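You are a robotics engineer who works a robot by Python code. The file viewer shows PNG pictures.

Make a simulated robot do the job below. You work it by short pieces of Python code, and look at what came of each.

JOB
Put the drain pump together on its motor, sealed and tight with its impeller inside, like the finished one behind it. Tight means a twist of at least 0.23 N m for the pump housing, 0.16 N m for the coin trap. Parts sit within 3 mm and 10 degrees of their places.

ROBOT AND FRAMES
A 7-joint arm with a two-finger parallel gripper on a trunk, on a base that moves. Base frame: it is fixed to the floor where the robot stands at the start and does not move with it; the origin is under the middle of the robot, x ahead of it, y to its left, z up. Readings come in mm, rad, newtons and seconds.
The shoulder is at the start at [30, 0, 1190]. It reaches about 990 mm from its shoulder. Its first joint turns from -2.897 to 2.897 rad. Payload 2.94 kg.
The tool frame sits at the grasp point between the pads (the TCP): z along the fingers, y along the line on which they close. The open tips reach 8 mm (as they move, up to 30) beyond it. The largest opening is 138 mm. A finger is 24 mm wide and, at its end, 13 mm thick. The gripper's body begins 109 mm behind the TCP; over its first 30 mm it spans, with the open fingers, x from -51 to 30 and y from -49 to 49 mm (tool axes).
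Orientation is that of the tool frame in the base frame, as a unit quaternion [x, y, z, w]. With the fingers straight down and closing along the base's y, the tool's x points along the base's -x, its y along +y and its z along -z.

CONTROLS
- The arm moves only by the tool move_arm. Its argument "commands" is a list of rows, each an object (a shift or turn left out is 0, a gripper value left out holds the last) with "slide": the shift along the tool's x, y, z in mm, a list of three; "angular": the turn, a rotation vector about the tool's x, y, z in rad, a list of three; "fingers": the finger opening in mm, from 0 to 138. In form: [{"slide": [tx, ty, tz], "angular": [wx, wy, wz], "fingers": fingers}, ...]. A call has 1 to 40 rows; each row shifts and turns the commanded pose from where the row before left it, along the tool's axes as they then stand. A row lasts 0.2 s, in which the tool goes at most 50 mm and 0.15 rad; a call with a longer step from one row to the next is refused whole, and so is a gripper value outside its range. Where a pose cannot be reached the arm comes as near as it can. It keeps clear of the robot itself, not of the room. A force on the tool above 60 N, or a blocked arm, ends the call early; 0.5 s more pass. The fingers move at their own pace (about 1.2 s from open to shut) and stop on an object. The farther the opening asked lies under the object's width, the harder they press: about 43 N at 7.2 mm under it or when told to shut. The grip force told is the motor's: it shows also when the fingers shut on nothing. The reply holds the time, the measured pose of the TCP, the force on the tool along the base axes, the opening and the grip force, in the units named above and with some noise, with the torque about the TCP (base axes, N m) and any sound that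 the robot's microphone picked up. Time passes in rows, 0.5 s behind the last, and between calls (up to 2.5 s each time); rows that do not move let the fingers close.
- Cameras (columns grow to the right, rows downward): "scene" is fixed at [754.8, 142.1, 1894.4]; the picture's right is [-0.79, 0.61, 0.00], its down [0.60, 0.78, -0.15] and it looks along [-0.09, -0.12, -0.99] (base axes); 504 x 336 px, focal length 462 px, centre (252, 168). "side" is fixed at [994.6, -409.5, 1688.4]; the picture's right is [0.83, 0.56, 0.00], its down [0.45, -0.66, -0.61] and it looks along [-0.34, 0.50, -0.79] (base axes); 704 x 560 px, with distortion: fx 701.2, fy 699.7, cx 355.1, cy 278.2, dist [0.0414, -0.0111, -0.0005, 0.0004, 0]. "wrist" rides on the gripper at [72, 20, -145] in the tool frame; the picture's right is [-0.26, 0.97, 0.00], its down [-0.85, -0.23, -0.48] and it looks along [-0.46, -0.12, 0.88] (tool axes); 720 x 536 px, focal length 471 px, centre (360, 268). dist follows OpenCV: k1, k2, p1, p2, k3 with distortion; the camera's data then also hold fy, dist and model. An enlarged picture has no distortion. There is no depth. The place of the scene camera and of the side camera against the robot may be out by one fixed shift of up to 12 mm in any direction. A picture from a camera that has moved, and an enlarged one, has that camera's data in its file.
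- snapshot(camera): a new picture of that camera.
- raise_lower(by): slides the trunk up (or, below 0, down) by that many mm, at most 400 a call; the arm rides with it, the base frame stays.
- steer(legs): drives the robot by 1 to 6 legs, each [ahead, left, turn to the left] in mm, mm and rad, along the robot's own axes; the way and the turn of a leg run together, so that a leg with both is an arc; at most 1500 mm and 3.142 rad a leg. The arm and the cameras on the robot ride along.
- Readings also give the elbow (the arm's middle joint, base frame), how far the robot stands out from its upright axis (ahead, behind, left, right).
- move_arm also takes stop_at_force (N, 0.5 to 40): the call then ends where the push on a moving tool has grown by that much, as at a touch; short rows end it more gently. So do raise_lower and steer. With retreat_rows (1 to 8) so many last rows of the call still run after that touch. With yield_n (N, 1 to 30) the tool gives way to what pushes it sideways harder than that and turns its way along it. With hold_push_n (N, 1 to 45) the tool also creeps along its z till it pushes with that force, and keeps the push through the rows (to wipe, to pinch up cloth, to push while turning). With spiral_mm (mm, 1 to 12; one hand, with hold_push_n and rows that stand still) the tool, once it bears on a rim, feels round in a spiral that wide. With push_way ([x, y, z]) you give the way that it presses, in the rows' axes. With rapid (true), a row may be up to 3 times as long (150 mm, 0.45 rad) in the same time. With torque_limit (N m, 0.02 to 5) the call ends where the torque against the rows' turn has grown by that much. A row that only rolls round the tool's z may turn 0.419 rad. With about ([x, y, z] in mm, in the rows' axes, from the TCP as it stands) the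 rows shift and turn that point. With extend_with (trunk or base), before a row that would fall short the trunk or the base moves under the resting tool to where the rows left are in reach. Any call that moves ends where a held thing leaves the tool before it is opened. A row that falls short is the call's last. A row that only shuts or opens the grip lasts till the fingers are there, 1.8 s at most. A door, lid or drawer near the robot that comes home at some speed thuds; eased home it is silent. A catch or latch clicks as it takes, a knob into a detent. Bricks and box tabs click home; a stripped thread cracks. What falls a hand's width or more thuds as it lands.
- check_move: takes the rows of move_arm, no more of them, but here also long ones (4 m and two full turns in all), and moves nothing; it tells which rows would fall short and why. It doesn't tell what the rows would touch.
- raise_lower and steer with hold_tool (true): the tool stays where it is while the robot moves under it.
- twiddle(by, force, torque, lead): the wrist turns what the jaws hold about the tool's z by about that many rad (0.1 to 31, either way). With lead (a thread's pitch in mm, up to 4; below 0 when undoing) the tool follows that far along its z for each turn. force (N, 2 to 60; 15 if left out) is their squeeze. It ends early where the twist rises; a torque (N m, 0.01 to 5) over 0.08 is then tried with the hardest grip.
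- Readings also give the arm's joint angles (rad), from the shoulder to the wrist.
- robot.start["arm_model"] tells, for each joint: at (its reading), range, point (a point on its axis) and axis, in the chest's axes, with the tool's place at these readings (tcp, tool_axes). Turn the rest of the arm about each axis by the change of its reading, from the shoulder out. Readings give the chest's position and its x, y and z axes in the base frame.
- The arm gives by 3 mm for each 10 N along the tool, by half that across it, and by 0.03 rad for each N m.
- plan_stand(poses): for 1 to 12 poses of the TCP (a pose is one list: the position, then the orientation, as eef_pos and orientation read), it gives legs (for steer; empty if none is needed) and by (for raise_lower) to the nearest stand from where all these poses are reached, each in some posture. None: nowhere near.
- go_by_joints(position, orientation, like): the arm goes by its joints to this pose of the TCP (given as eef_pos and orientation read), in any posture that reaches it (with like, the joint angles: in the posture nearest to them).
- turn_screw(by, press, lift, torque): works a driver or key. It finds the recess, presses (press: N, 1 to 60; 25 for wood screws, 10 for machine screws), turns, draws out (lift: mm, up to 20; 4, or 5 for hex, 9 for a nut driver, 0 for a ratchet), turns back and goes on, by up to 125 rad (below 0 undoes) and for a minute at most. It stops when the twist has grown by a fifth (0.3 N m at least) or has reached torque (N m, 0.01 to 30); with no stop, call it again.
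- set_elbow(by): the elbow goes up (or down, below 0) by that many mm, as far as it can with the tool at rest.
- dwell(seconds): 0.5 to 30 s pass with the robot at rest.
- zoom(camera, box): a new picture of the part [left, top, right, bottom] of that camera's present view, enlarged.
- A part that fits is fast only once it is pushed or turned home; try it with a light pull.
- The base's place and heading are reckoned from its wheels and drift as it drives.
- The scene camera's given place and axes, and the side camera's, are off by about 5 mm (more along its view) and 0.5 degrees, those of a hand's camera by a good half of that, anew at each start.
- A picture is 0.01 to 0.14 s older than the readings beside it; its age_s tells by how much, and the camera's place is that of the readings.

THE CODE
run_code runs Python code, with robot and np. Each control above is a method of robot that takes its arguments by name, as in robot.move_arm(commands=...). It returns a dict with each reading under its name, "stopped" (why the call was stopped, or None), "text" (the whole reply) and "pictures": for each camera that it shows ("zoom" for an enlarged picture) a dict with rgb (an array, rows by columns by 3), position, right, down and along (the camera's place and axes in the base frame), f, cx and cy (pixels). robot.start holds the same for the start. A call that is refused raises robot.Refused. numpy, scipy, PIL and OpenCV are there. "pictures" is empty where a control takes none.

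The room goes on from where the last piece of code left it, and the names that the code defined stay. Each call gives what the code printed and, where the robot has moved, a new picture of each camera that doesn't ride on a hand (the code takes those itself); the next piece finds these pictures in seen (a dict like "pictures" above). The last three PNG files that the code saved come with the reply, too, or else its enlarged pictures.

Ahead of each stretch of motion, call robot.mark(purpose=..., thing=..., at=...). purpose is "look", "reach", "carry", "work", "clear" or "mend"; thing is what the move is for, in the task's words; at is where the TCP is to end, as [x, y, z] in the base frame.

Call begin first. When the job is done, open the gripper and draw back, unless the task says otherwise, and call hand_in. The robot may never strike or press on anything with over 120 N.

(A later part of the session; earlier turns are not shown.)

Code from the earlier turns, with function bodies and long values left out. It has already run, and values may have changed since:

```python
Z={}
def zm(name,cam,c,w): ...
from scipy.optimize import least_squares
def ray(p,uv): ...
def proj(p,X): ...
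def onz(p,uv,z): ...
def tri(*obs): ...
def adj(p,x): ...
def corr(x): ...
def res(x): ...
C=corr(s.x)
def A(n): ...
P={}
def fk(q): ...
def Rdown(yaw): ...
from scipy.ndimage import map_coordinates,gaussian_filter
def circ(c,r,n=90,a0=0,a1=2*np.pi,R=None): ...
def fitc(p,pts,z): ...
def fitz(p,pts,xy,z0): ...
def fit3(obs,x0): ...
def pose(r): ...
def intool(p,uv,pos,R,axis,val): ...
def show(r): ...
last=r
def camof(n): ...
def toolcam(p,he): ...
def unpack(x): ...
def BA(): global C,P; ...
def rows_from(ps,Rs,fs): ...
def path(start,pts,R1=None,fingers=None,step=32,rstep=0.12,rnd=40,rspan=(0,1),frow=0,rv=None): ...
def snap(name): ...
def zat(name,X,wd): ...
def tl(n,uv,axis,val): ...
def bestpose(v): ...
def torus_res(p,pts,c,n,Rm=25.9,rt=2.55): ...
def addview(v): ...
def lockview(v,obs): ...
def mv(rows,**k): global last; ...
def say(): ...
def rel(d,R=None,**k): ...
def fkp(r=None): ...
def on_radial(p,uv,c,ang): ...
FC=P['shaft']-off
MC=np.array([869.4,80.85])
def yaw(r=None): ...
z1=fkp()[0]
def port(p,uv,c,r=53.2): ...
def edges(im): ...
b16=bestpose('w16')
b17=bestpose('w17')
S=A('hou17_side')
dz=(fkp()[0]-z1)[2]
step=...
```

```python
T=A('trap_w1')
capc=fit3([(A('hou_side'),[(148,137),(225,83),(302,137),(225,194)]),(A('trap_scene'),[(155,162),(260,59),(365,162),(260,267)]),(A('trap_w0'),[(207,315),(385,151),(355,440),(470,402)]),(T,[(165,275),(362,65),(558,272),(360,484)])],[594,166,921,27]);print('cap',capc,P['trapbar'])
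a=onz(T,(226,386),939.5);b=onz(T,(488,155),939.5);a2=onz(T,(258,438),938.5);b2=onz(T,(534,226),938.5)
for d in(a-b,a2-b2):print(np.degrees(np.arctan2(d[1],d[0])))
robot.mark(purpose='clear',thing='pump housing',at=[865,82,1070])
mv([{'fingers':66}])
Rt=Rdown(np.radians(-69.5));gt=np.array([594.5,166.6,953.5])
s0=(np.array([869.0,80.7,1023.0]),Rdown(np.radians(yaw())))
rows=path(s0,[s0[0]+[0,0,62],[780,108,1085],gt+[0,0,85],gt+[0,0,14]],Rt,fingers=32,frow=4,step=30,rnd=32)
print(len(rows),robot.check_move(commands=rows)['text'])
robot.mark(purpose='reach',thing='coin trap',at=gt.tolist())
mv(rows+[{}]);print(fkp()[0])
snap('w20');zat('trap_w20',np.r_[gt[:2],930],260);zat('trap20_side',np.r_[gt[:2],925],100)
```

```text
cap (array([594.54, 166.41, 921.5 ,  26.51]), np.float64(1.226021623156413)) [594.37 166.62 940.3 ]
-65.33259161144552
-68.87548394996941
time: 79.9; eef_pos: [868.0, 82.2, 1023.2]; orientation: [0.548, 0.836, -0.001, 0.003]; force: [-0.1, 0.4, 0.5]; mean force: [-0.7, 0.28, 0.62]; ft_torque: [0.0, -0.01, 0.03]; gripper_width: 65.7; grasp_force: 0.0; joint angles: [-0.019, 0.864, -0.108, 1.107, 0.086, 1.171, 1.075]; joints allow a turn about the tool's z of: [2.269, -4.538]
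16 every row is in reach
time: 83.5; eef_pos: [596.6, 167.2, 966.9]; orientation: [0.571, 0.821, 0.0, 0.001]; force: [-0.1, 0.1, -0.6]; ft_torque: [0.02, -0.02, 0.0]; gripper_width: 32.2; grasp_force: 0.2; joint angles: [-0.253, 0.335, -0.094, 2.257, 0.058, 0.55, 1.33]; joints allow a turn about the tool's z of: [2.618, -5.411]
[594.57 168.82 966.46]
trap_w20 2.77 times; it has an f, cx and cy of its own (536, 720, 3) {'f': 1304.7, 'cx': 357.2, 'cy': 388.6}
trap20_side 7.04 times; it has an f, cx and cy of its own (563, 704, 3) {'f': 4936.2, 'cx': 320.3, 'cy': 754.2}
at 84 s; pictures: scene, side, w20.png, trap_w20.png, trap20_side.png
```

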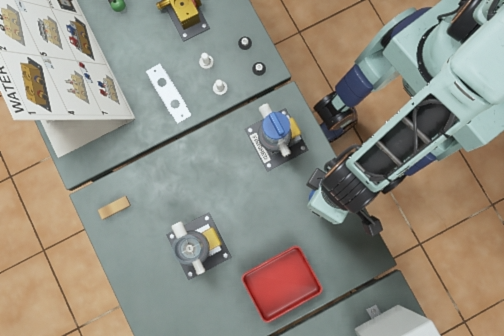

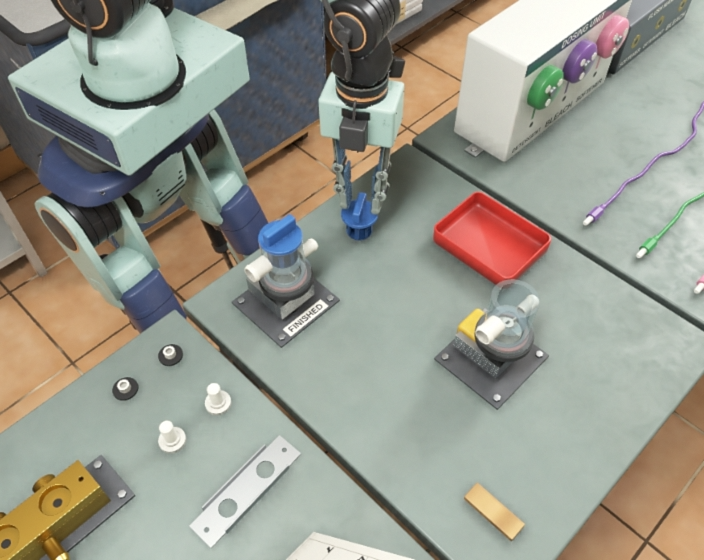

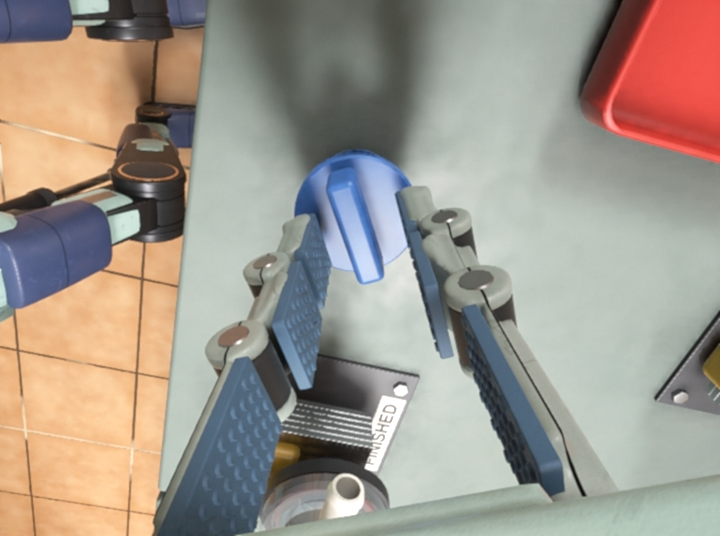

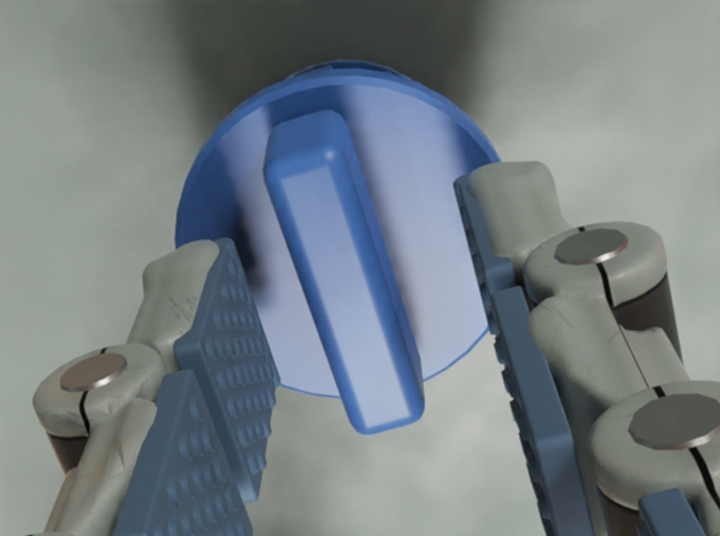

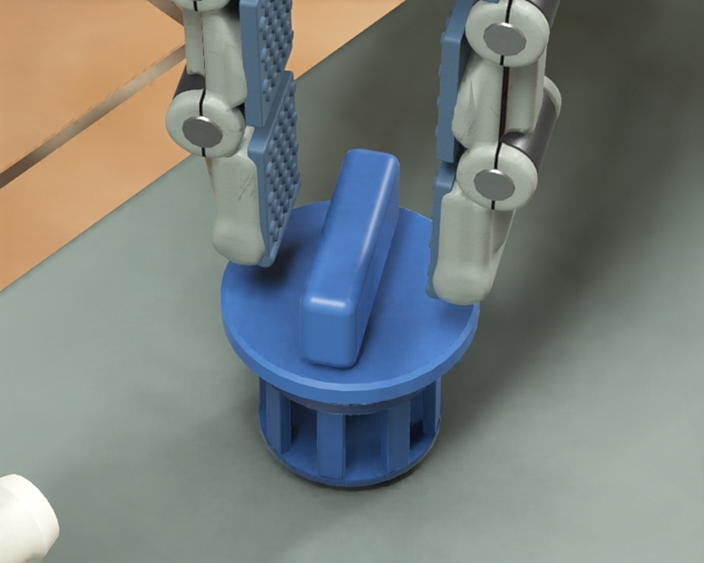

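```python
addview('w20');W=A('trap_w20')
cs=np.array([onz(W,uv,940.3) for uv in[(281,179),(327,166),(411,416),(366,428)]]);print(cs.mean(0));d=cs[2]-cs[1]+cs[3]-cs[0];print('bar',np.degrees(np.arctan2(d[1],d[0])))
cuv=proj(W,cs.mean(0))
lockview('w20',[('trap_w20',cuv,P['trapbar']),('full_w20',(401,390.5),P['fbR']),('full_w20',(419.5,375.5),P['fcR']),('full_w20',(681,398),P['mbT']),('full_w20',(656,401),P['mcT'])])
b20=bestpose('w20');print(b20[0],b20[1].as_quat().round(4).tolist(),'bar in tool',b20[1].inv().apply(P['trapbar']-b20[0]))
W=A('trap_w20');S=A('trap20_side')
print('cap',fit3([(W,[(182,240),(340,85),(230,128),(450,122),(325,394),(460,355)]),(S,[(226,292),(350,381),(474,305),(270,358),(430,360)])],[594,166,921,26]))
print('basket',fitz(S,[(259,418),(350,489),(441,420),(290,471),(412,470)],P['trapbar'][:2],878))
zat('hou20_side',np.r_[MC,990],120);zat('hou20_scene',np.r_[MC,990],100)
```

```text
[592.84 165.33 940.3 ]
bar -68.24882169946876
lock w20 [-0.9  51.46 71.39] [ 0.3  10.05 12.53] 102825.88911177682
[ 584.63  221.57 1037.47] [0.4762, 0.8751, -0.0475, -0.0718] bar in tool [-59.22  -7.    94.87]
cap (array([574.53, 186.39, 910.02,  37.32]), np.float64(10.167281854335396))
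basket (array([881.49,  19.5 ]), np.float64(0.2621006397441583))
hou20_side 5.90 times; it has an f, cx and cy of its own (563, 704, 3) {'f': 4134.6, 'cx': -557.9, 'cy': 70.8}
hou20_scene 5.04 times; it has an f, cx and cy of its own (336, 504, 3) {'f': 2325.2, 'cx': 572.4, 'cy': -239.3}
at 84 s; pictures: hou20_side.png, hou20_scene.png
```

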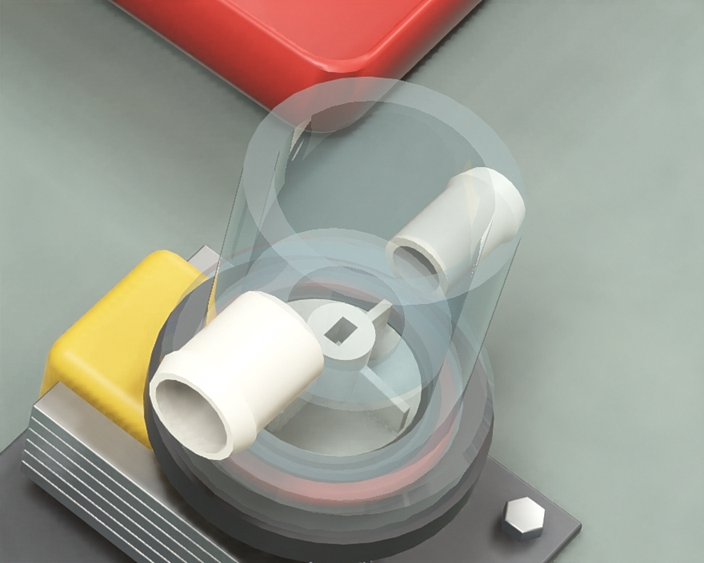

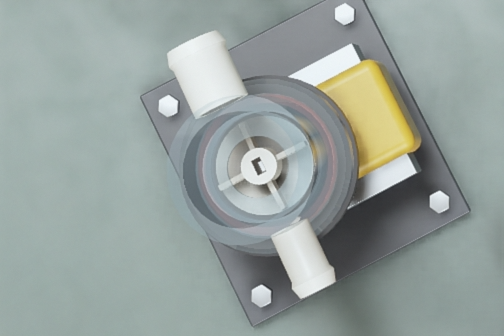

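```python
addview('w20');F=A('full_w20')
for k in('mbL','mcL','mbT','mcT','fbR','fcR'):print(k,proj(F,P[k]))
lockview('w20',[('trap_w20',cuv,P['trapbar']),('full_w20',(401,390.5),P['fbR']),('full_w20',(419.5,375.5),P['fcR']),('full_w20',(681,398),P['mbL']),('full_w20',(656,401),P['mcL'])])
b20=bestpose('w20');print(b20[0],b20[1].as_quat().round(4).tolist(),'bar in tool',b20[1].inv().apply(P['trapbar']-b20[0]))
W=A('trap_w20');S=A('trap20_side')
print('cap',fit3([(W,[(182,240),(340,85),(230,128),(450,122),(325,394),(460,355)]),(S,[(226,292),(350,381),(474,305),(270,358),(430,360)])],[594,166,921,26]))
print('housing top',fit3([(A('hou20_side'),[(370,76),(243,172),(524,205),(395,306),(480,115),(290,265)]),(A('hou20_scene'),[(167,176),(247,96),(247,257),(327,176)])],[869,81,1023,27]))
print('port',port(A('hou20_side'),(192,415),MC))
```

```text
mbL [683.7  397.51]
mcL [657.38 399.71]
mbT [777.6  278.91]
mcT [767.94 255.96]
fbR [403.62 390.5 ]
fcR [422.13 376.73]
lock w20 [ 1.83  0.9  -0.24] [-0.14  0.12  0.03] 60.7663900819793
[596.2  169.13 967.02] [0.5712, 0.8208, -0.0014, 0.0011] bar in tool [-1.63 -2.55 26.73]
cap (array([594.05, 166.8 , 922.58,  25.81]), np.float64(0.3548295440274565))
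housing top (array([ 868.73,   83.9 , 1018.47,   28.5 ]), np.float64(1.4511359601352432))
port (array([858.87,  28.7 , 998.43]), np.float64(-101.41964905514654))
at 84 s; pictures: none, as the robot has not moved
```

```python
gt=np.array([594.3,166.65,953.6])
robot.mark(purpose='reach',thing='coin trap',at=gt.tolist())
mv(path(b20,[gt],Rdown(np.radians(-69.0)),step=7,fingers=24)+[{},{'fingers':7.0}]);print(fkp()[0])
snap('w21');zat('trap_w21',np.r_[gt[:2],930],260);zat('trap21_side',np.r_[gt[:2],925],100)
```

```text
time: 85.8; eef_pos: [593.1, 166.1, 953.2]; orientation: [0.567, 0.824, 0.0, 0.0]; force: [0.1, -0.4, 0.5]; mean force: [0.01, -0.09, -0.24]; ft_torque: [0.0, 0.02, -0.04]; gripper_width: 12.0; grasp_force: 20.4; joint angles: [-0.243, 0.365, -0.089, 2.271, 0.065, 0.504, 1.309]; joints allow a turn about the tool's z of: [2.618, -5.411]
[592.74 166.58 952.73]
trap_w21 2.77 times; it has an f, cx and cy of its own (536, 720, 3) {'f': 1304.7, 'cx': 344.2, 'cy': 361.5}
trap21_side 7.04 times; it has an f, cx and cy of its own (563, 704, 3) {'f': 4936.2, 'cx': 320.9, 'cy': 755.3}
at 86 s; pictures: scene, side, w21.png, trap_w21.png, trap21_side.png
```

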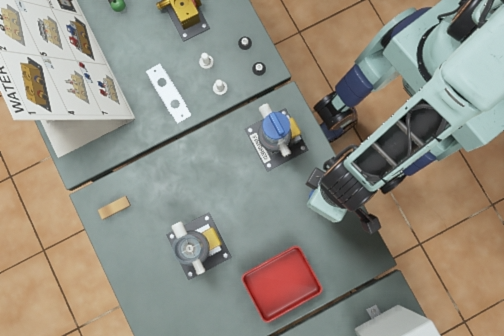

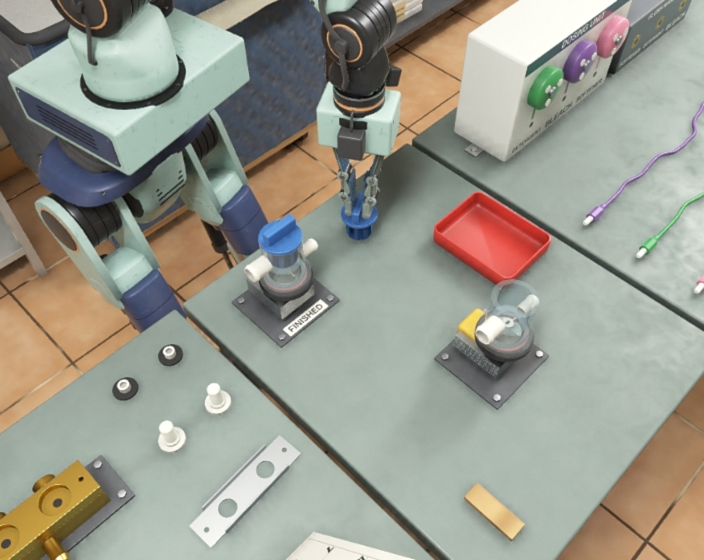

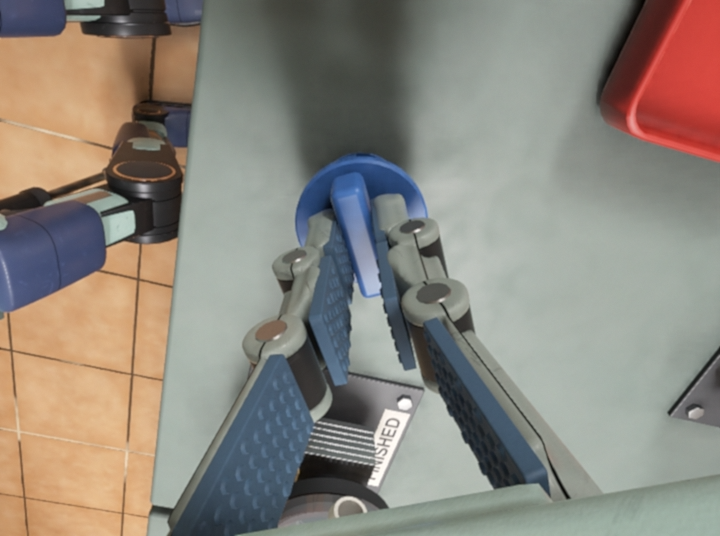

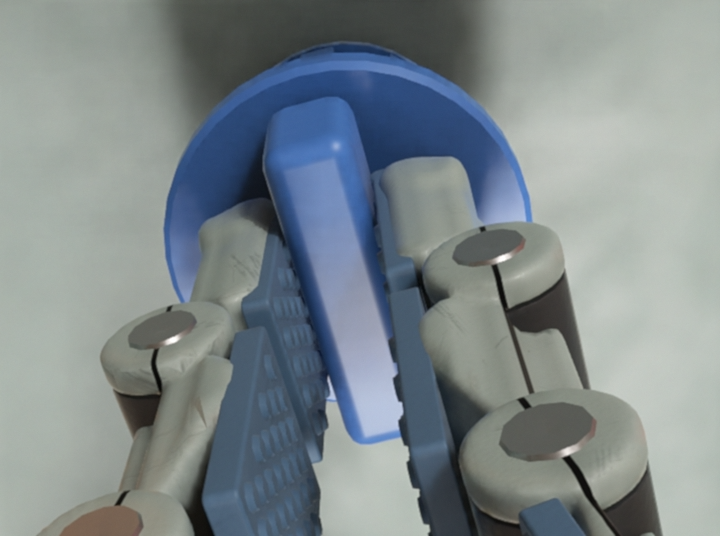

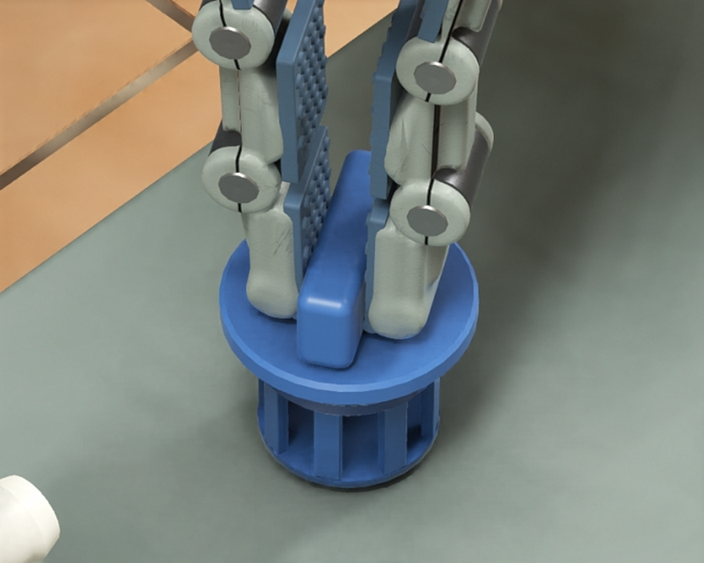

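```python
tp=toolcam(Z['trap_w21'],C['he'])
f=lambda x:[np.linalg.norm(tl('trap_w21',uv,2,30.8)[:2]-x[:2])-x[2] for uv in[(172,240),(345,69),(523,218),(230,112),(470,115),(184,295),(331,399)]]
s=least_squares(f,[0,0,26]);print('cap in tool',s.x,np.abs(s.fun).max());TIN=np.r_[s.x[:2],0]
Rte=Rdown(np.radians(98));MC=np.array([869.5,81.0])
t=np.r_[MC,1105]-Rte.apply(TIN)
s0=(np.array([593.6,166.4,953.4]),Rdown(np.radians(-69.0)))
rows=path(s0,[s0[0]+[0,0,150],t+[-60,18,28],t+[0,0,24],t],Rte,step=26,rstep=0.145,rnd=70,rspan=(0.06,0.93))
print(len(rows),robot.check_move(commands=rows+[{'slide':[0,0,43]},{'angular':[0,0,2]},{'angular':[0,0,2]}])['text'])
robot.mark(purpose='carry',thing='coin trap',at=[t[0],t[1],1062])
mv(rows+[{},{}]);print(t,fkp()[0],yaw())
snap('w22');zat('trap_w22',np.r_[MC,1030],260);zat('trap22_side',np.r_[MC,1035],110)
```

```text
cap in tool [ 0.21 -0.19 25.71] 0.2441755514871744
26 every row is in reach
time: 91.5; eef_pos: [866.7, 81.0, 1106.5]; orientation: [0.754, -0.656, 0.0, -0.003]; force: [0.8, -0.5, -0.7]; mean force: [-0.11, 0.11, -0.55]; ft_torque: [0.01, 0.03, -0.03]; gripper_width: 12.0; grasp_force: 25.3; joint angles: [0.168, 0.803, 0.251, 0.993, -0.182, 1.36, -1.662]; joints allow a turn about the tool's z of: [5.061, -1.571]
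[ 869.28   81.19 1105.  ] [ 866.6    79.18 1105.41] 97.73988547045973
trap_w22 2.77 times; it has an f, cx and cy of its own (536, 720, 3) {'f': 1304.4, 'cx': 358.1, 'cy': 479.8}
trap22_side 6.43 times; it has an f, cx and cy of its own (563, 704, 3) {'f': 4509.0, 'cx': -685.1, 'cy': 194.7}
at 92 s; pictures: scene, side, w22.png, trap_w22.png, trap22_side.png
```

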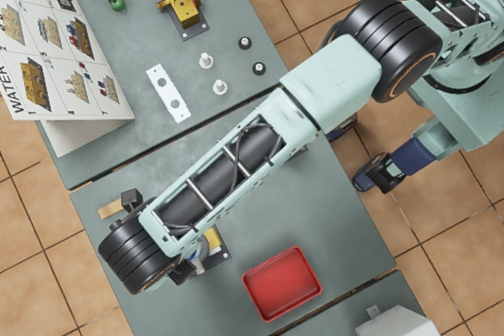

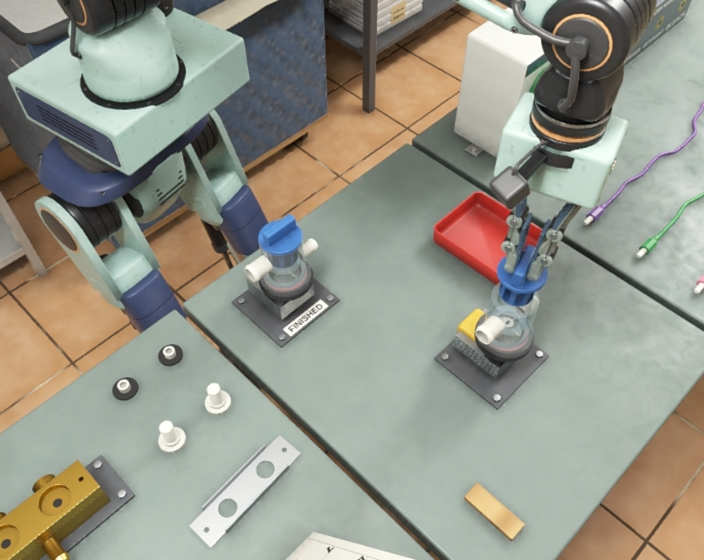

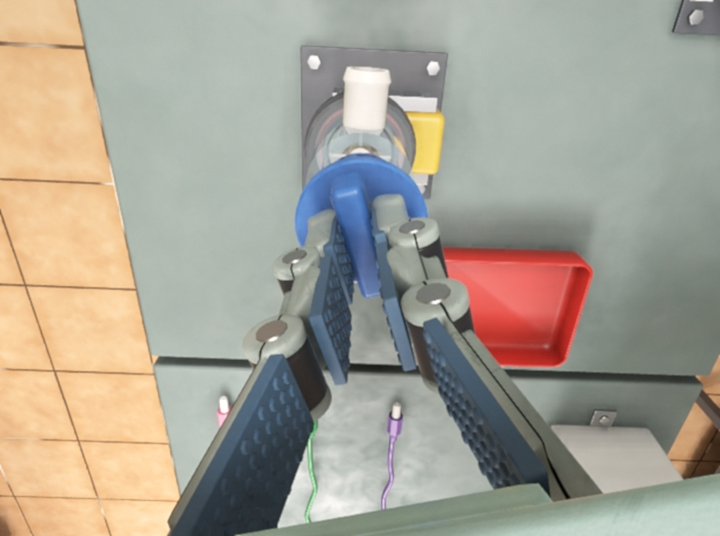

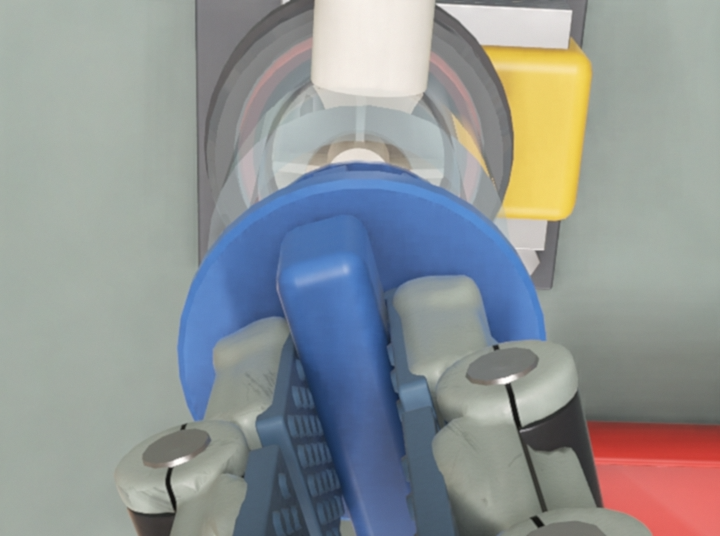

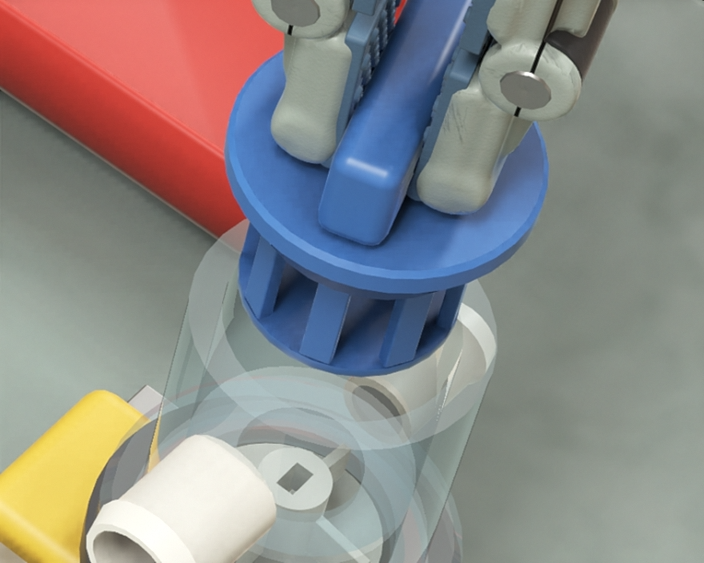

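```python
lockview('w22',[('full_w22',(314.5,62),P['mbB']),('full_w22',(433,68),P['mbL']),('full_w22',(300.5,45),P['mcB']),('full_w22',(448.5,53),P['mcL']),('trap_w22',(551,288),P['mcT'])])
b22=bestpose('w22');print(b22[0],b22[1].as_quat().round(4).tolist())
for z in(31,75):print(b22[0]+b22[1].apply(TIN+[0,0,z]))
S=A('trap22_side')
print('basket',fitc(S,[(238,275),(350,377),(270,340),(430,350),(461,300)],b22[0][2]-74.5))
print('cap',fitc(S,[(229,145),(385,269),(544,165),(280,228),(495,240)],b22[0][2]-31))
print('mouth out',fitc(S,[(187,320),(497,340),(360,451),(240,410),(455,418),(220,238)],1022.7),'in',fitc(S,[(222,320),(360,421),(260,385)],1022.7))
print('ref on table',fitc(A('trap21_side'),[(257,418),(348,490),(440,420),(288,471),(410,470)],878.4+.5),fitc(A('trap21_side'),[(224,292),(348,381),(474,305),(268,358),(428,360)],922.3))
```

```text
lock w22 [-0.33 -0.57 -0.11] [0.02 0.01 0.04] 38.65350426668912
[ 868.2    79.47 1105.54] [0.7544, -0.6564, 0.0017, -0.0032]
[ 868.63   79.36 1074.55]
[ 868.92   79.47 1030.55]
basket (array([868.01,  82.45,  19.54]), np.float64(0.687186866213839))
cap (array([867.26,  79.93,  26.61]), np.float64(0.6525118019997933))
mouth out (array([869.23,  80.31,  27.37]), np.float64(0.5013713385428495)) in (array([869.34,  81.03,  21.6 ]), np.float64(4.5866990205922775e-09))
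ref on table (array([592.36, 168.3 ,  19.64]), np.float64(0.27032371438711067)) (array([593.18, 167.48,  26.23]), np.float64(0.13404683629635272))
at 92 s; pictures: none, as the robot has not moved
```

```python
robot.mark(purpose='carry',thing='coin trap',at=[869.2,80.9,1063])
z2=fkp()[0]
R22=b22[1];r0=rel([1.0,1.35,-3],R22,angular=[float(v) for v in (R22.inv()*Rte).as_rotvec()]);print(r0)
mv([r0,{'slide':[0,0,4]}]+[{'slide':[0,0,5]}]*5+[{'slide':[0,0,3]}]+[{'slide':[0,0,2]}]*8,stop_at_force=6)
print(fkp()[0],fkp()[0]-z2,yaw())
snap('w23');zat('trap23_side',np.r_[MC,1020],110)
```

```text
{'slide': [-1.1941387911827304, -1.1559017209945244, 3.010053780050208], 'angular': [-0.007051869959855657, 0.001525206078880909, -0.0008854126640464521]}
time: 94.4; eef_pos: [869.0, 81.4, 1069.4]; orientation: [0.754, -0.657, 0.001, 0.0]; force: [-0.2, -0.1, -0.2]; ft_torque: [-0.03, -0.03, 0.0]; gripper_width: 12.0; grasp_force: 25.2; joint angles: [0.161, 0.836, 0.246, 1.038, -0.192, 1.286, -1.649]; joints allow a turn about the tool's z of: [5.061, -1.571]; stopped in row 12: the force on the tool changed by as much as was asked; the commanded pose now lies on the row's line, as far along as the tool got
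[ 869.1    82.77 1069.06] [  2.49   3.59 -36.35] 97.80549796879222
trap23_side 6.43 times; it has an f, cx and cy of its own (563, 704, 3) {'f': 4509.0, 'cx': -670.4, 'cy': 145.7}
at 94 s; pictures: scene, side, w23.png, trap23_side.png
```

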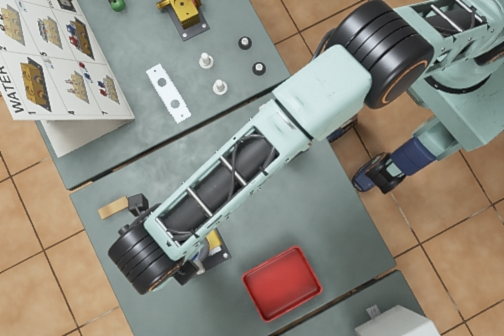

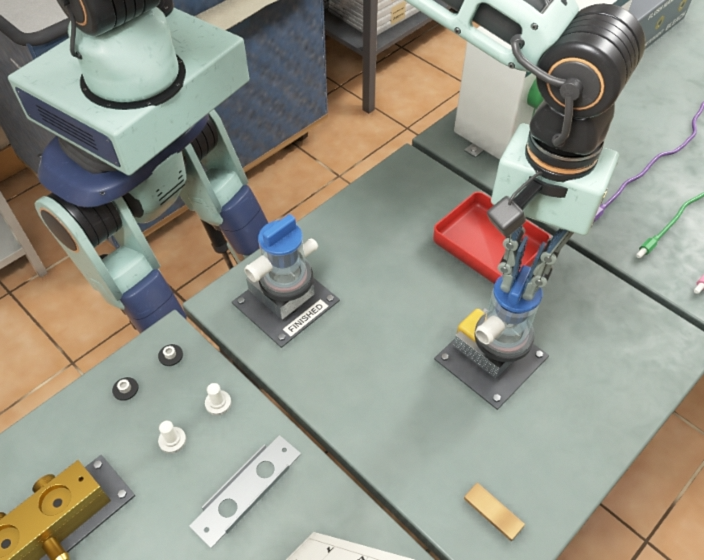

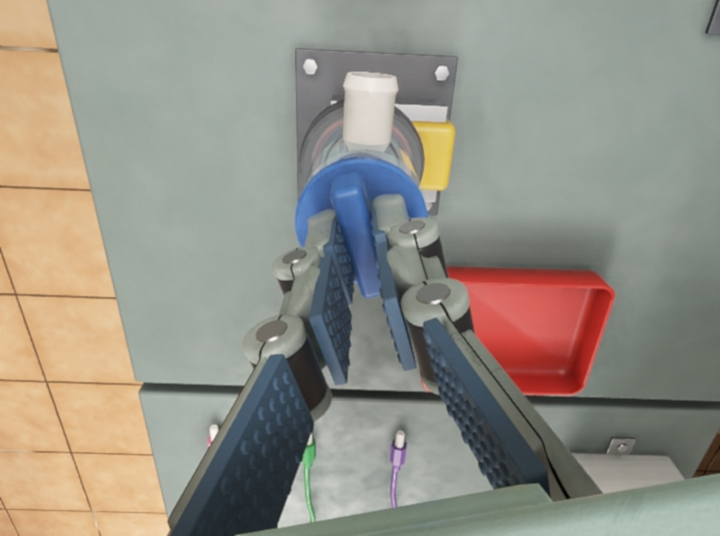

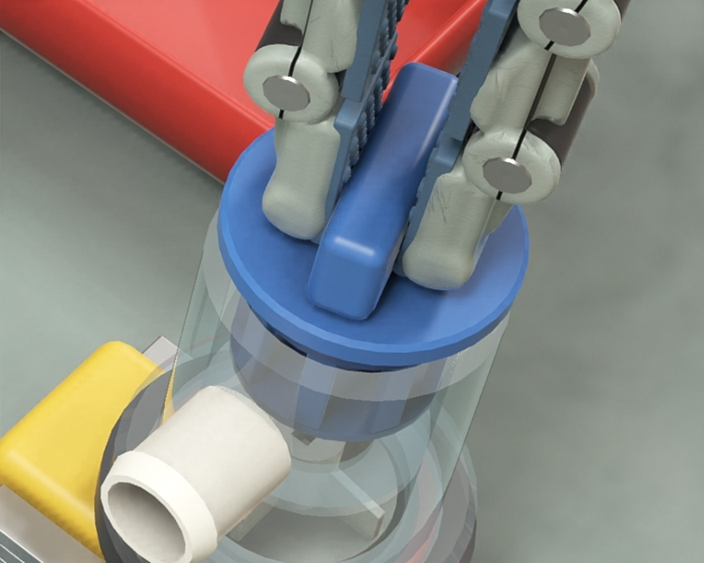

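```python
lockview('w23',[('full_w23',(310,67),P['mbB']),('full_w23',(442,73.5),P['mbL']),('full_w23',(295,47.5),P['mcB']),('full_w23',(459,56),P['mcL'])])
b23=bestpose('w23');print(b23[0],b23[1].as_quat().round(4).tolist(),b23[0]+b23[1].apply(TIN+[0,0,45]))
S=A('trap23_side')
print('cap',fitz(S,[(221,228),(375,352),(524,250),(272,311),(478,322)],MC,1037))
S=A('fin2_side');print('fin cap',fitz(S,[(149,45),(320,168),(492,45),(200,133),(440,130)],FC[:2],1027))
print('plug bottom on table',fitz(A('trap21_side'),[(350,415),(300,404),(405,402),(275,388)],np.array([593.6,167.0]),908))
print('cap bottom on table',fitz(A('trap21_side'),[(350,404),(270,379),(430,380),(232,340)],np.array([593.6,167.0]),918))
zat('joint_side',np.r_[MC,1020]+[3,-15,0],70)
```

```text
lock w23 [ 0.43 -0.54 -2.01] [-0.02 -0.04  0.09] 41.634887068069105
[ 869.91   81.06 1067.12] [0.7541, -0.6567, 0.0017, 0.0011] [ 870.18   80.7  1022.12]
cap (array([1036.1 ,   26.41]), np.float64(0.8792362154247115))
fin cap (array([1026.17,   26.69]), np.float64(1.1684898758417894))
plug bottom on table (array([905.53,  20.24]), np.float64(0.06834846408734663))
cap bottom on table (array([915.72,  25.82]), np.float64(0.3655919308092379))
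joint_side 10.10 times; it has an f, cx and cy of its own (563, 704, 3) {'f': 7081.0, 'cx': -1218.3, 'cy': -32.5}
at 94 s; pictures: joint_side.png
```

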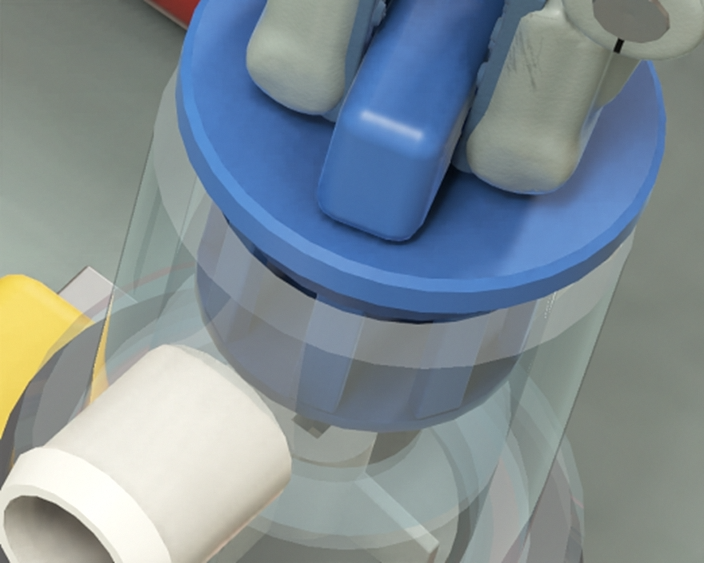

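```python
robot.mark(purpose='work',thing='coin trap',at=[869.2,80.9,1060])
z3=fkp()[0]
an=[0.05,0.1,0.18]+[0.25]*17+[0.2,0.1];print(sum(an))
mv([{},{}]+[{'angular':[0,0,a]} for a in an],hold_push_n=7,torque_limit=0.15)
print(fkp()[0]-z3,yaw())
snap('w24');zat('trap24_side',np.r_[MC,1020],110);zat('joint24_side',np.r_[MC,1020]+[3,-15,0],70)
```

```text
4.88
time: 99.7; eef_pos: [867.6, 81.8, 1062.0]; orientation: [1.0, -0.012, 0.0, 0.0]; force: [-3.2, 1.2, 6.3]; ft_torque: [0.03, 0.02, 0.05]; gripper_width: 12.0; grasp_force: 24.9; joint angles: [-0.286, 0.92, -0.682, 1.052, 0.541, 1.333, 2.852]; joints allow a turn about the tool's z of: [0.175, -6.283]
[-0.91 -0.72 -8.1 ] 178.5945256665819
trap24_side 6.43 times; it has an f, cx and cy of its own (563, 704, 3) {'f': 4509.0, 'cx': -670.4, 'cy': 145.7}
joint24_side 10.10 times; it has an f, cx and cy of its own (563, 704, 3) {'f': 7081.0, 'cx': -1218.3, 'cy': -32.5}
at 100 s; pictures: scene, side, w24.png, trap24_side.png, joint24_side.png
```

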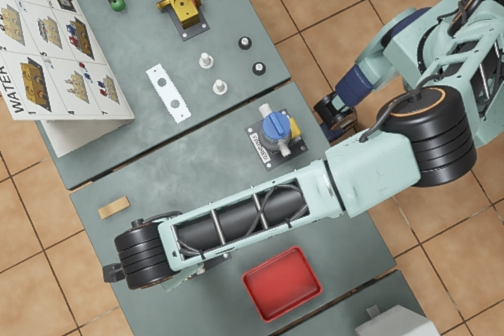

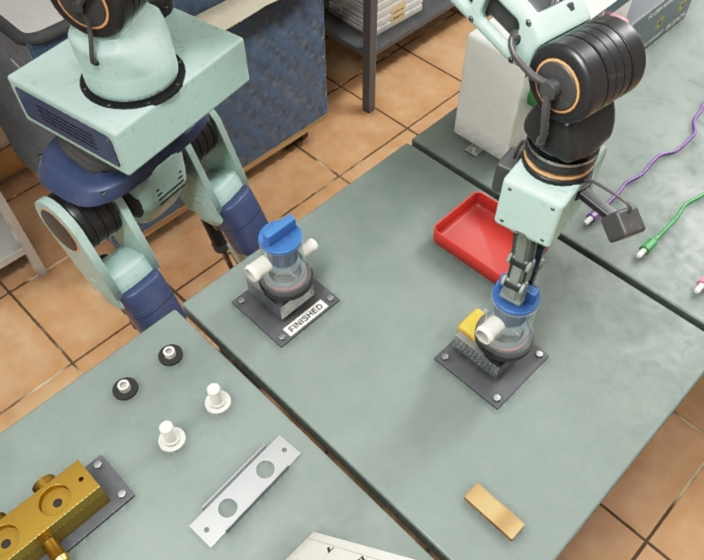

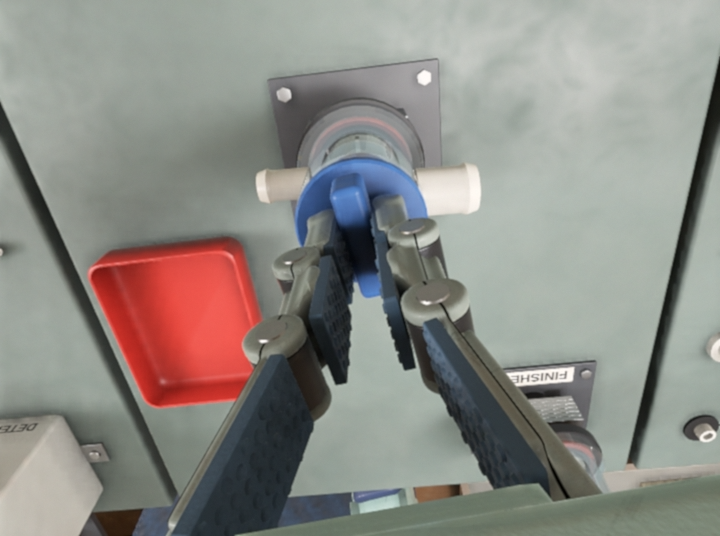

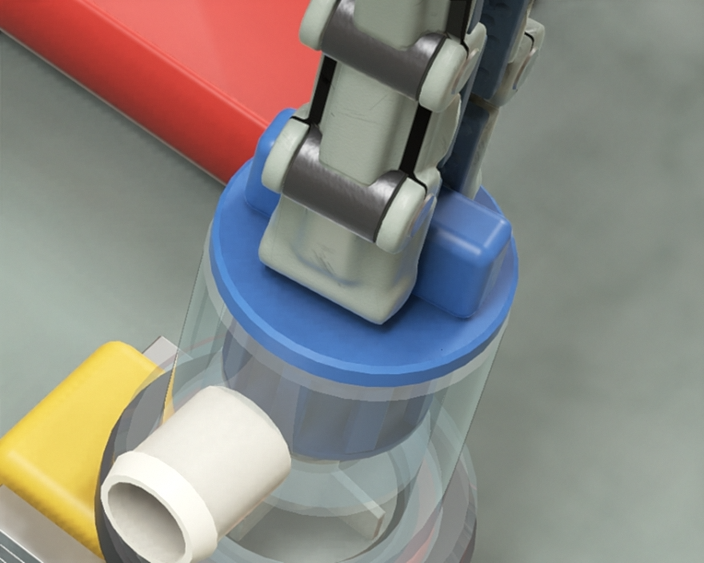

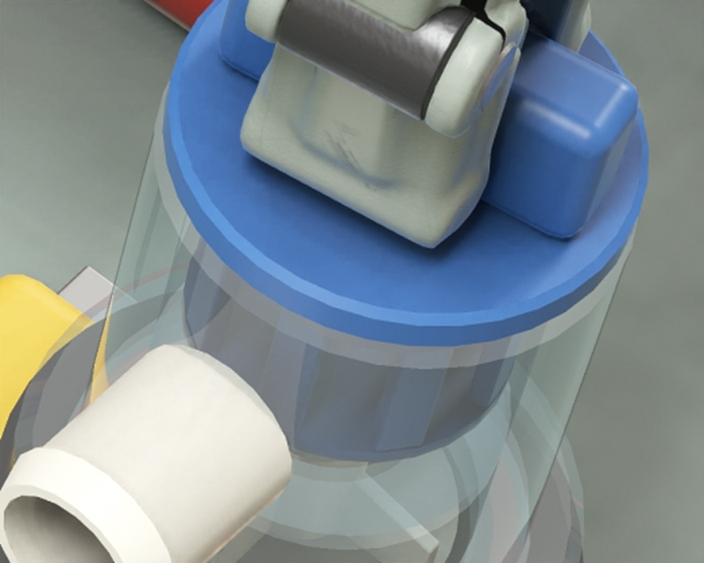

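```python
zat('cap24_side',np.r_[MC,1020],118);zat('fcap_side',np.r_[FC[:2],1020],118)
def prof(n,c,z,a0,a1,rs):
    p=A(n);im=p['rgb'].astype(float);out=[]
    for r in rs:
        uv=proj(p,circ(np.r_[c[:2],z],r,60,np.radians(a0),np.radians(a1)))
        out.append([map_coordinates(im[...,k],[uv[:,1]-.5,uv[:,0]-.5],order=1).mean() for k in range(3)])
    return np.array(out)
def zprof(n,c,r,zs,half=25):
    p=A(n);im=p['rgb'].astype(float);out=[];d=p['position'][:2]-c[:2];a=np.arctan2(d[1],d[0])
    for z in zs:
        uv=proj(p,circ(np.r_[c[:2],z],r,80,a-np.radians(half*.4),a+np.radians(half)))
        out.append([map_coordinates(im[...,k],[uv[:,1]-.5,uv[:,0]-.5],order=1).mean() for k in range(3)])
    out=np.array(out);g=np.linalg.norm(np.gradient(gaussian_filter(out,(2,0)),axis=0),axis=1)
    return [(round(zs[i],2),round(g[i],1)) for i in range(1,len(g)-1) if g[i]>0.9 and g[i]>=g[i-1] and g[i]>g[i+1]]
zs=np.arange(995,1042,0.05)
for n,c in(('joint_side',MC),('joint24_side',MC),('cap24_side',MC),('hou20_side',MC),('fcap_side',FC+[.27,.04,0]),('fin2_side',FC+[.27,.04,0])):
    print(n,[(float(a),float(b)) for a,b in zprof(n,c,26.5,zs)])
zat('fj_side',np.r_[FC[:2],1020]+[10,-10,0],60)
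```

```text
cap24_side 5.99 times; it has an f, cx and cy of its own (563, 704, 3) {'f': 4201.5, 'cx': -600.7, 'cy': 155.0}
fcap_side 5.97 times; it has an f, cx and cy of its own (563, 704, 3) {'f': 4187.9, 'cx': 796.3, 'cy': 511.7}
joint_side [(999.05, 1.1), (1007.6, 2.6), (1020.95, 5.2), (1029.3, 9.1), (1030.4, 1.5), (1032.05, 7.1), (1036.1, 6.3), (1038.55, 5.2)]
joint24_side [(999.05, 1.2), (1001.15, 1.7), (1020.9, 5.3), (1025.3, 6.3), (1029.35, 8.3), (1031.75, 4.6), (1041.7, 1.1)]
cap24_side [(999.05, 1.1), (1001.1, 1.6), (1002.35, 0.9), (1020.9, 4.7), (1025.25, 5.3), (1029.25, 7.1), (1031.75, 4.1), (1041.75, 1.1)]
hou20_side [(999.75, 2.3), (1005.45, 1.3), (1018.35, 4.1), (1020.9, 3.4), (1029.2, 1.1), (1030.2, 1.0), (1040.35, 1.9)]
fcap_side [(996.75, 4.6), (1021.5, 5.9), (1022.15, 5.5), (1026.15, 9.0), (1028.45, 2.1)]
fin2_side [(996.75, 4.6), (998.75, 1.0), (1021.55, 5.8), (1022.15, 5.9), (1026.2, 9.5), (1028.45, 2.4)]
fj_side 11.75 times; it has an f, cx and cy of its own (563, 704, 3) {'f': 8235.9, 'cx': 1211.2, 'cy': 632.5}
at 100 s; pictures: cap24_side.png, fcap_side.png, fj_side.png
```

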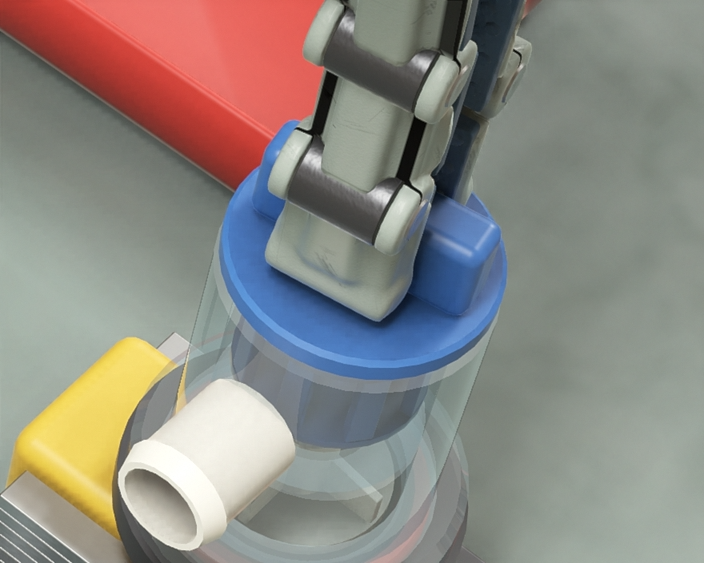

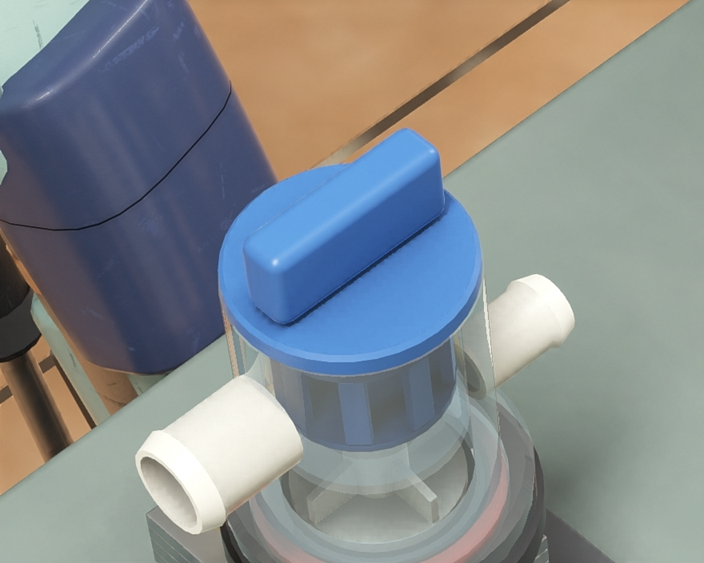

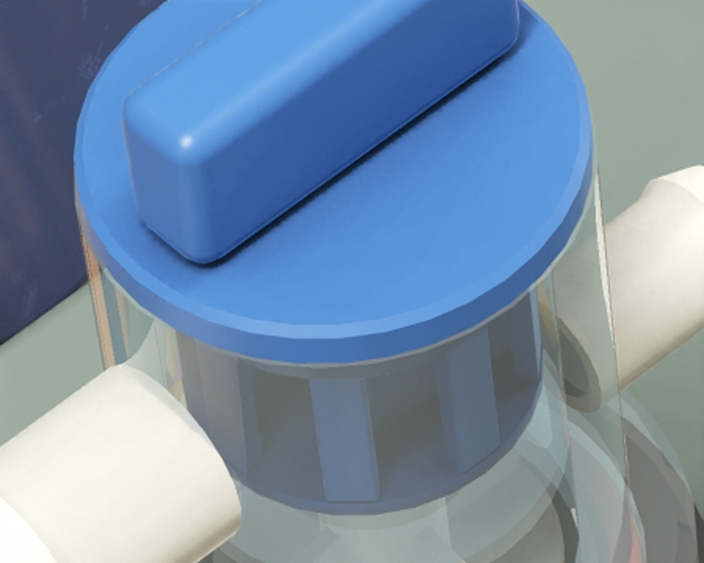

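```python
y24=yaw()-360
robot.mark(purpose='mend',thing='coin trap',at=[869.2,80.9,1072])
an=[0.1,0.2]+[0.32]*12+[0.25,0.15];print(np.degrees(sum(an)))
mv([{'angular':[0,0,-a]} for a in an],hold_push_n=2)
print(fkp()[0]-z3,yaw(),yaw()-y24)
zat('joint25_side',np.r_[MC,1020]+[3,-15,0],70)
for n in('joint_side','joint24_side','joint25_side'):print(n,[(float(a),float(b)) for a,b in zprof(n,MC,26.5,zs)])
```

```text
260.12283898939376
time: 103.3; eef_pos: [868.3, 82.7, 1063.7]; orientation: [-0.635, 0.773, 0.0, 0.0]; force: [-2.0, 0.6, 2.6]; ft_torque: [0.01, 0.01, -0.05]; gripper_width: 12.0; grasp_force: 25.4; joint angles: [0.152, 0.841, 0.225, 1.042, -0.173, 1.278, -1.326]; joints allow a turn about the tool's z of: [4.712, -1.92]
[-0.48  0.31 -5.36] 78.73981135540829 260.1452856888264
joint25_side 10.10 times; it has an f, cx and cy of its own (563, 704, 3) {'f': 7081.0, 'cx': -1218.3, 'cy': -32.5}
joint_side [(999.05, 1.1), (1007.6, 2.6), (1020.95, 5.2), (1029.3, 9.1), (1030.4, 1.5), (1032.05, 7.1), (1036.1, 6.3), (1038.55, 5.2)]
joint24_side [(999.05, 1.2), (1001.15, 1.7), (1020.9, 5.3), (1025.3, 6.3), (1029.35, 8.3), (1031.75, 4.6), (1041.7, 1.1)]
joint25_side [(999.05, 1.2), (1003.25, 3.3), (1020.9, 5.5), (1027.45, 6.6), (1031.5, 7.9), (1033.9, 4.6)]
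at 103 s; pictures: scene, side, joint25_side.png
```

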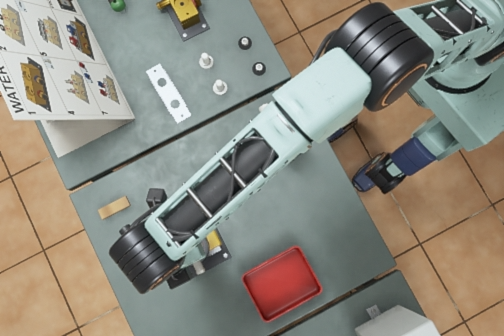

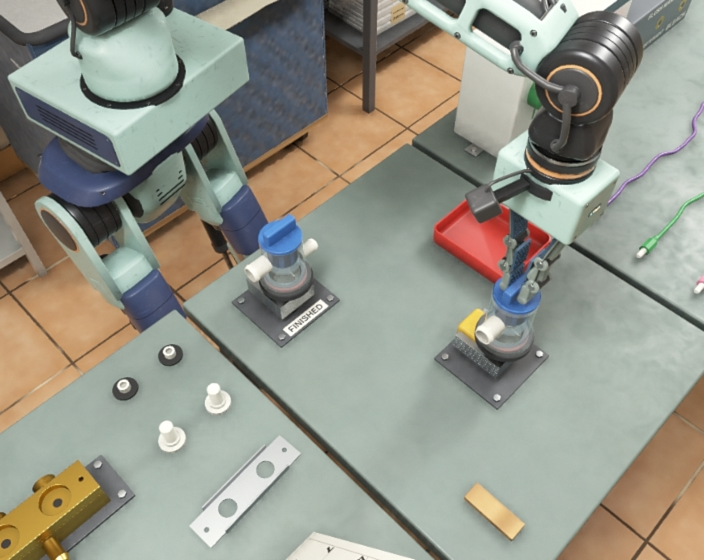

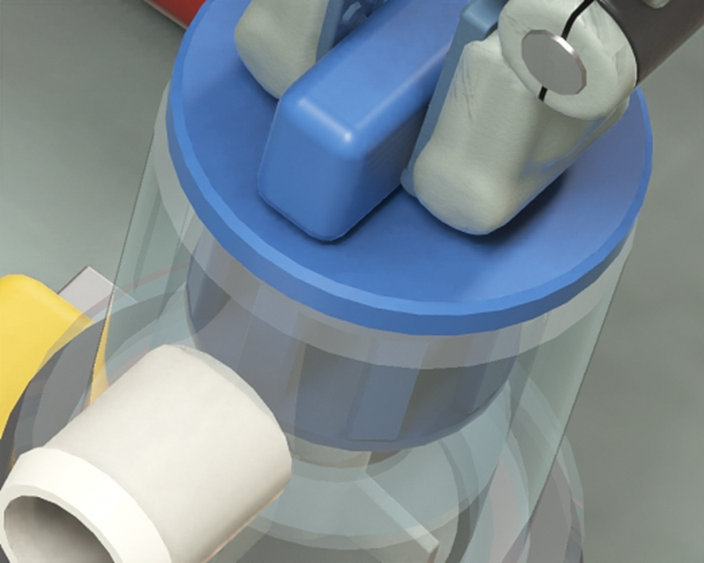

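```python
robot.mark(purpose='mend',thing='coin trap',at=[869.2,80.9,1067])
mv([{'angular':[0,0,-0.14],'slide':[0,0,-s]} for s in (0.7,0.7,0.9,1.0,1.0)]+[{},{}])
print(fkp()[0]-z3,yaw())
def cap(n):
    zat(n,np.r_[MC,1020]+[3,-15,0],70);print(n,[(float(a),float(b)) for a,b in zprof(n,MC,26.5,zs)])
cap('joint26_side')
```

```text
time: 104.8; eef_pos: [869.8, 82.7, 1068.0]; orientation: [0.859, -0.512, -0.001, 0.003]; force: [-0.8, 0.6, -0.8]; mean force: [-0.79, 0.82, -0.64]; ft_torque: [0.01, 0.03, -0.05]; gripper_width: 12.0; grasp_force: 25.5; joint angles: [0.216, 0.855, 0.36, 1.033, -0.281, 1.3, -1.965]; joints allow a turn about the tool's z of: [5.411, -1.222]
[-0.03 -0.17 -0.82] 118.43293806435034
joint26_side 10.10 times; it has an f, cx and cy of its own (563, 704, 3) {'f': 7081.0, 'cx': -1218.3, 'cy': -32.5}
joint26_side [(999.05, 1.2), (1005.35, 3.5), (1020.95, 5.3), (1028.0, 1.2), (1028.65, 1.2), (1029.3, 9.0), (1029.8, 6.1), (1033.75, 6.1), (1036.25, 4.0), (1041.15, 4.3), (1041.85, 1.8)]
at 105 s; pictures: scene, side, joint26_side.png
```

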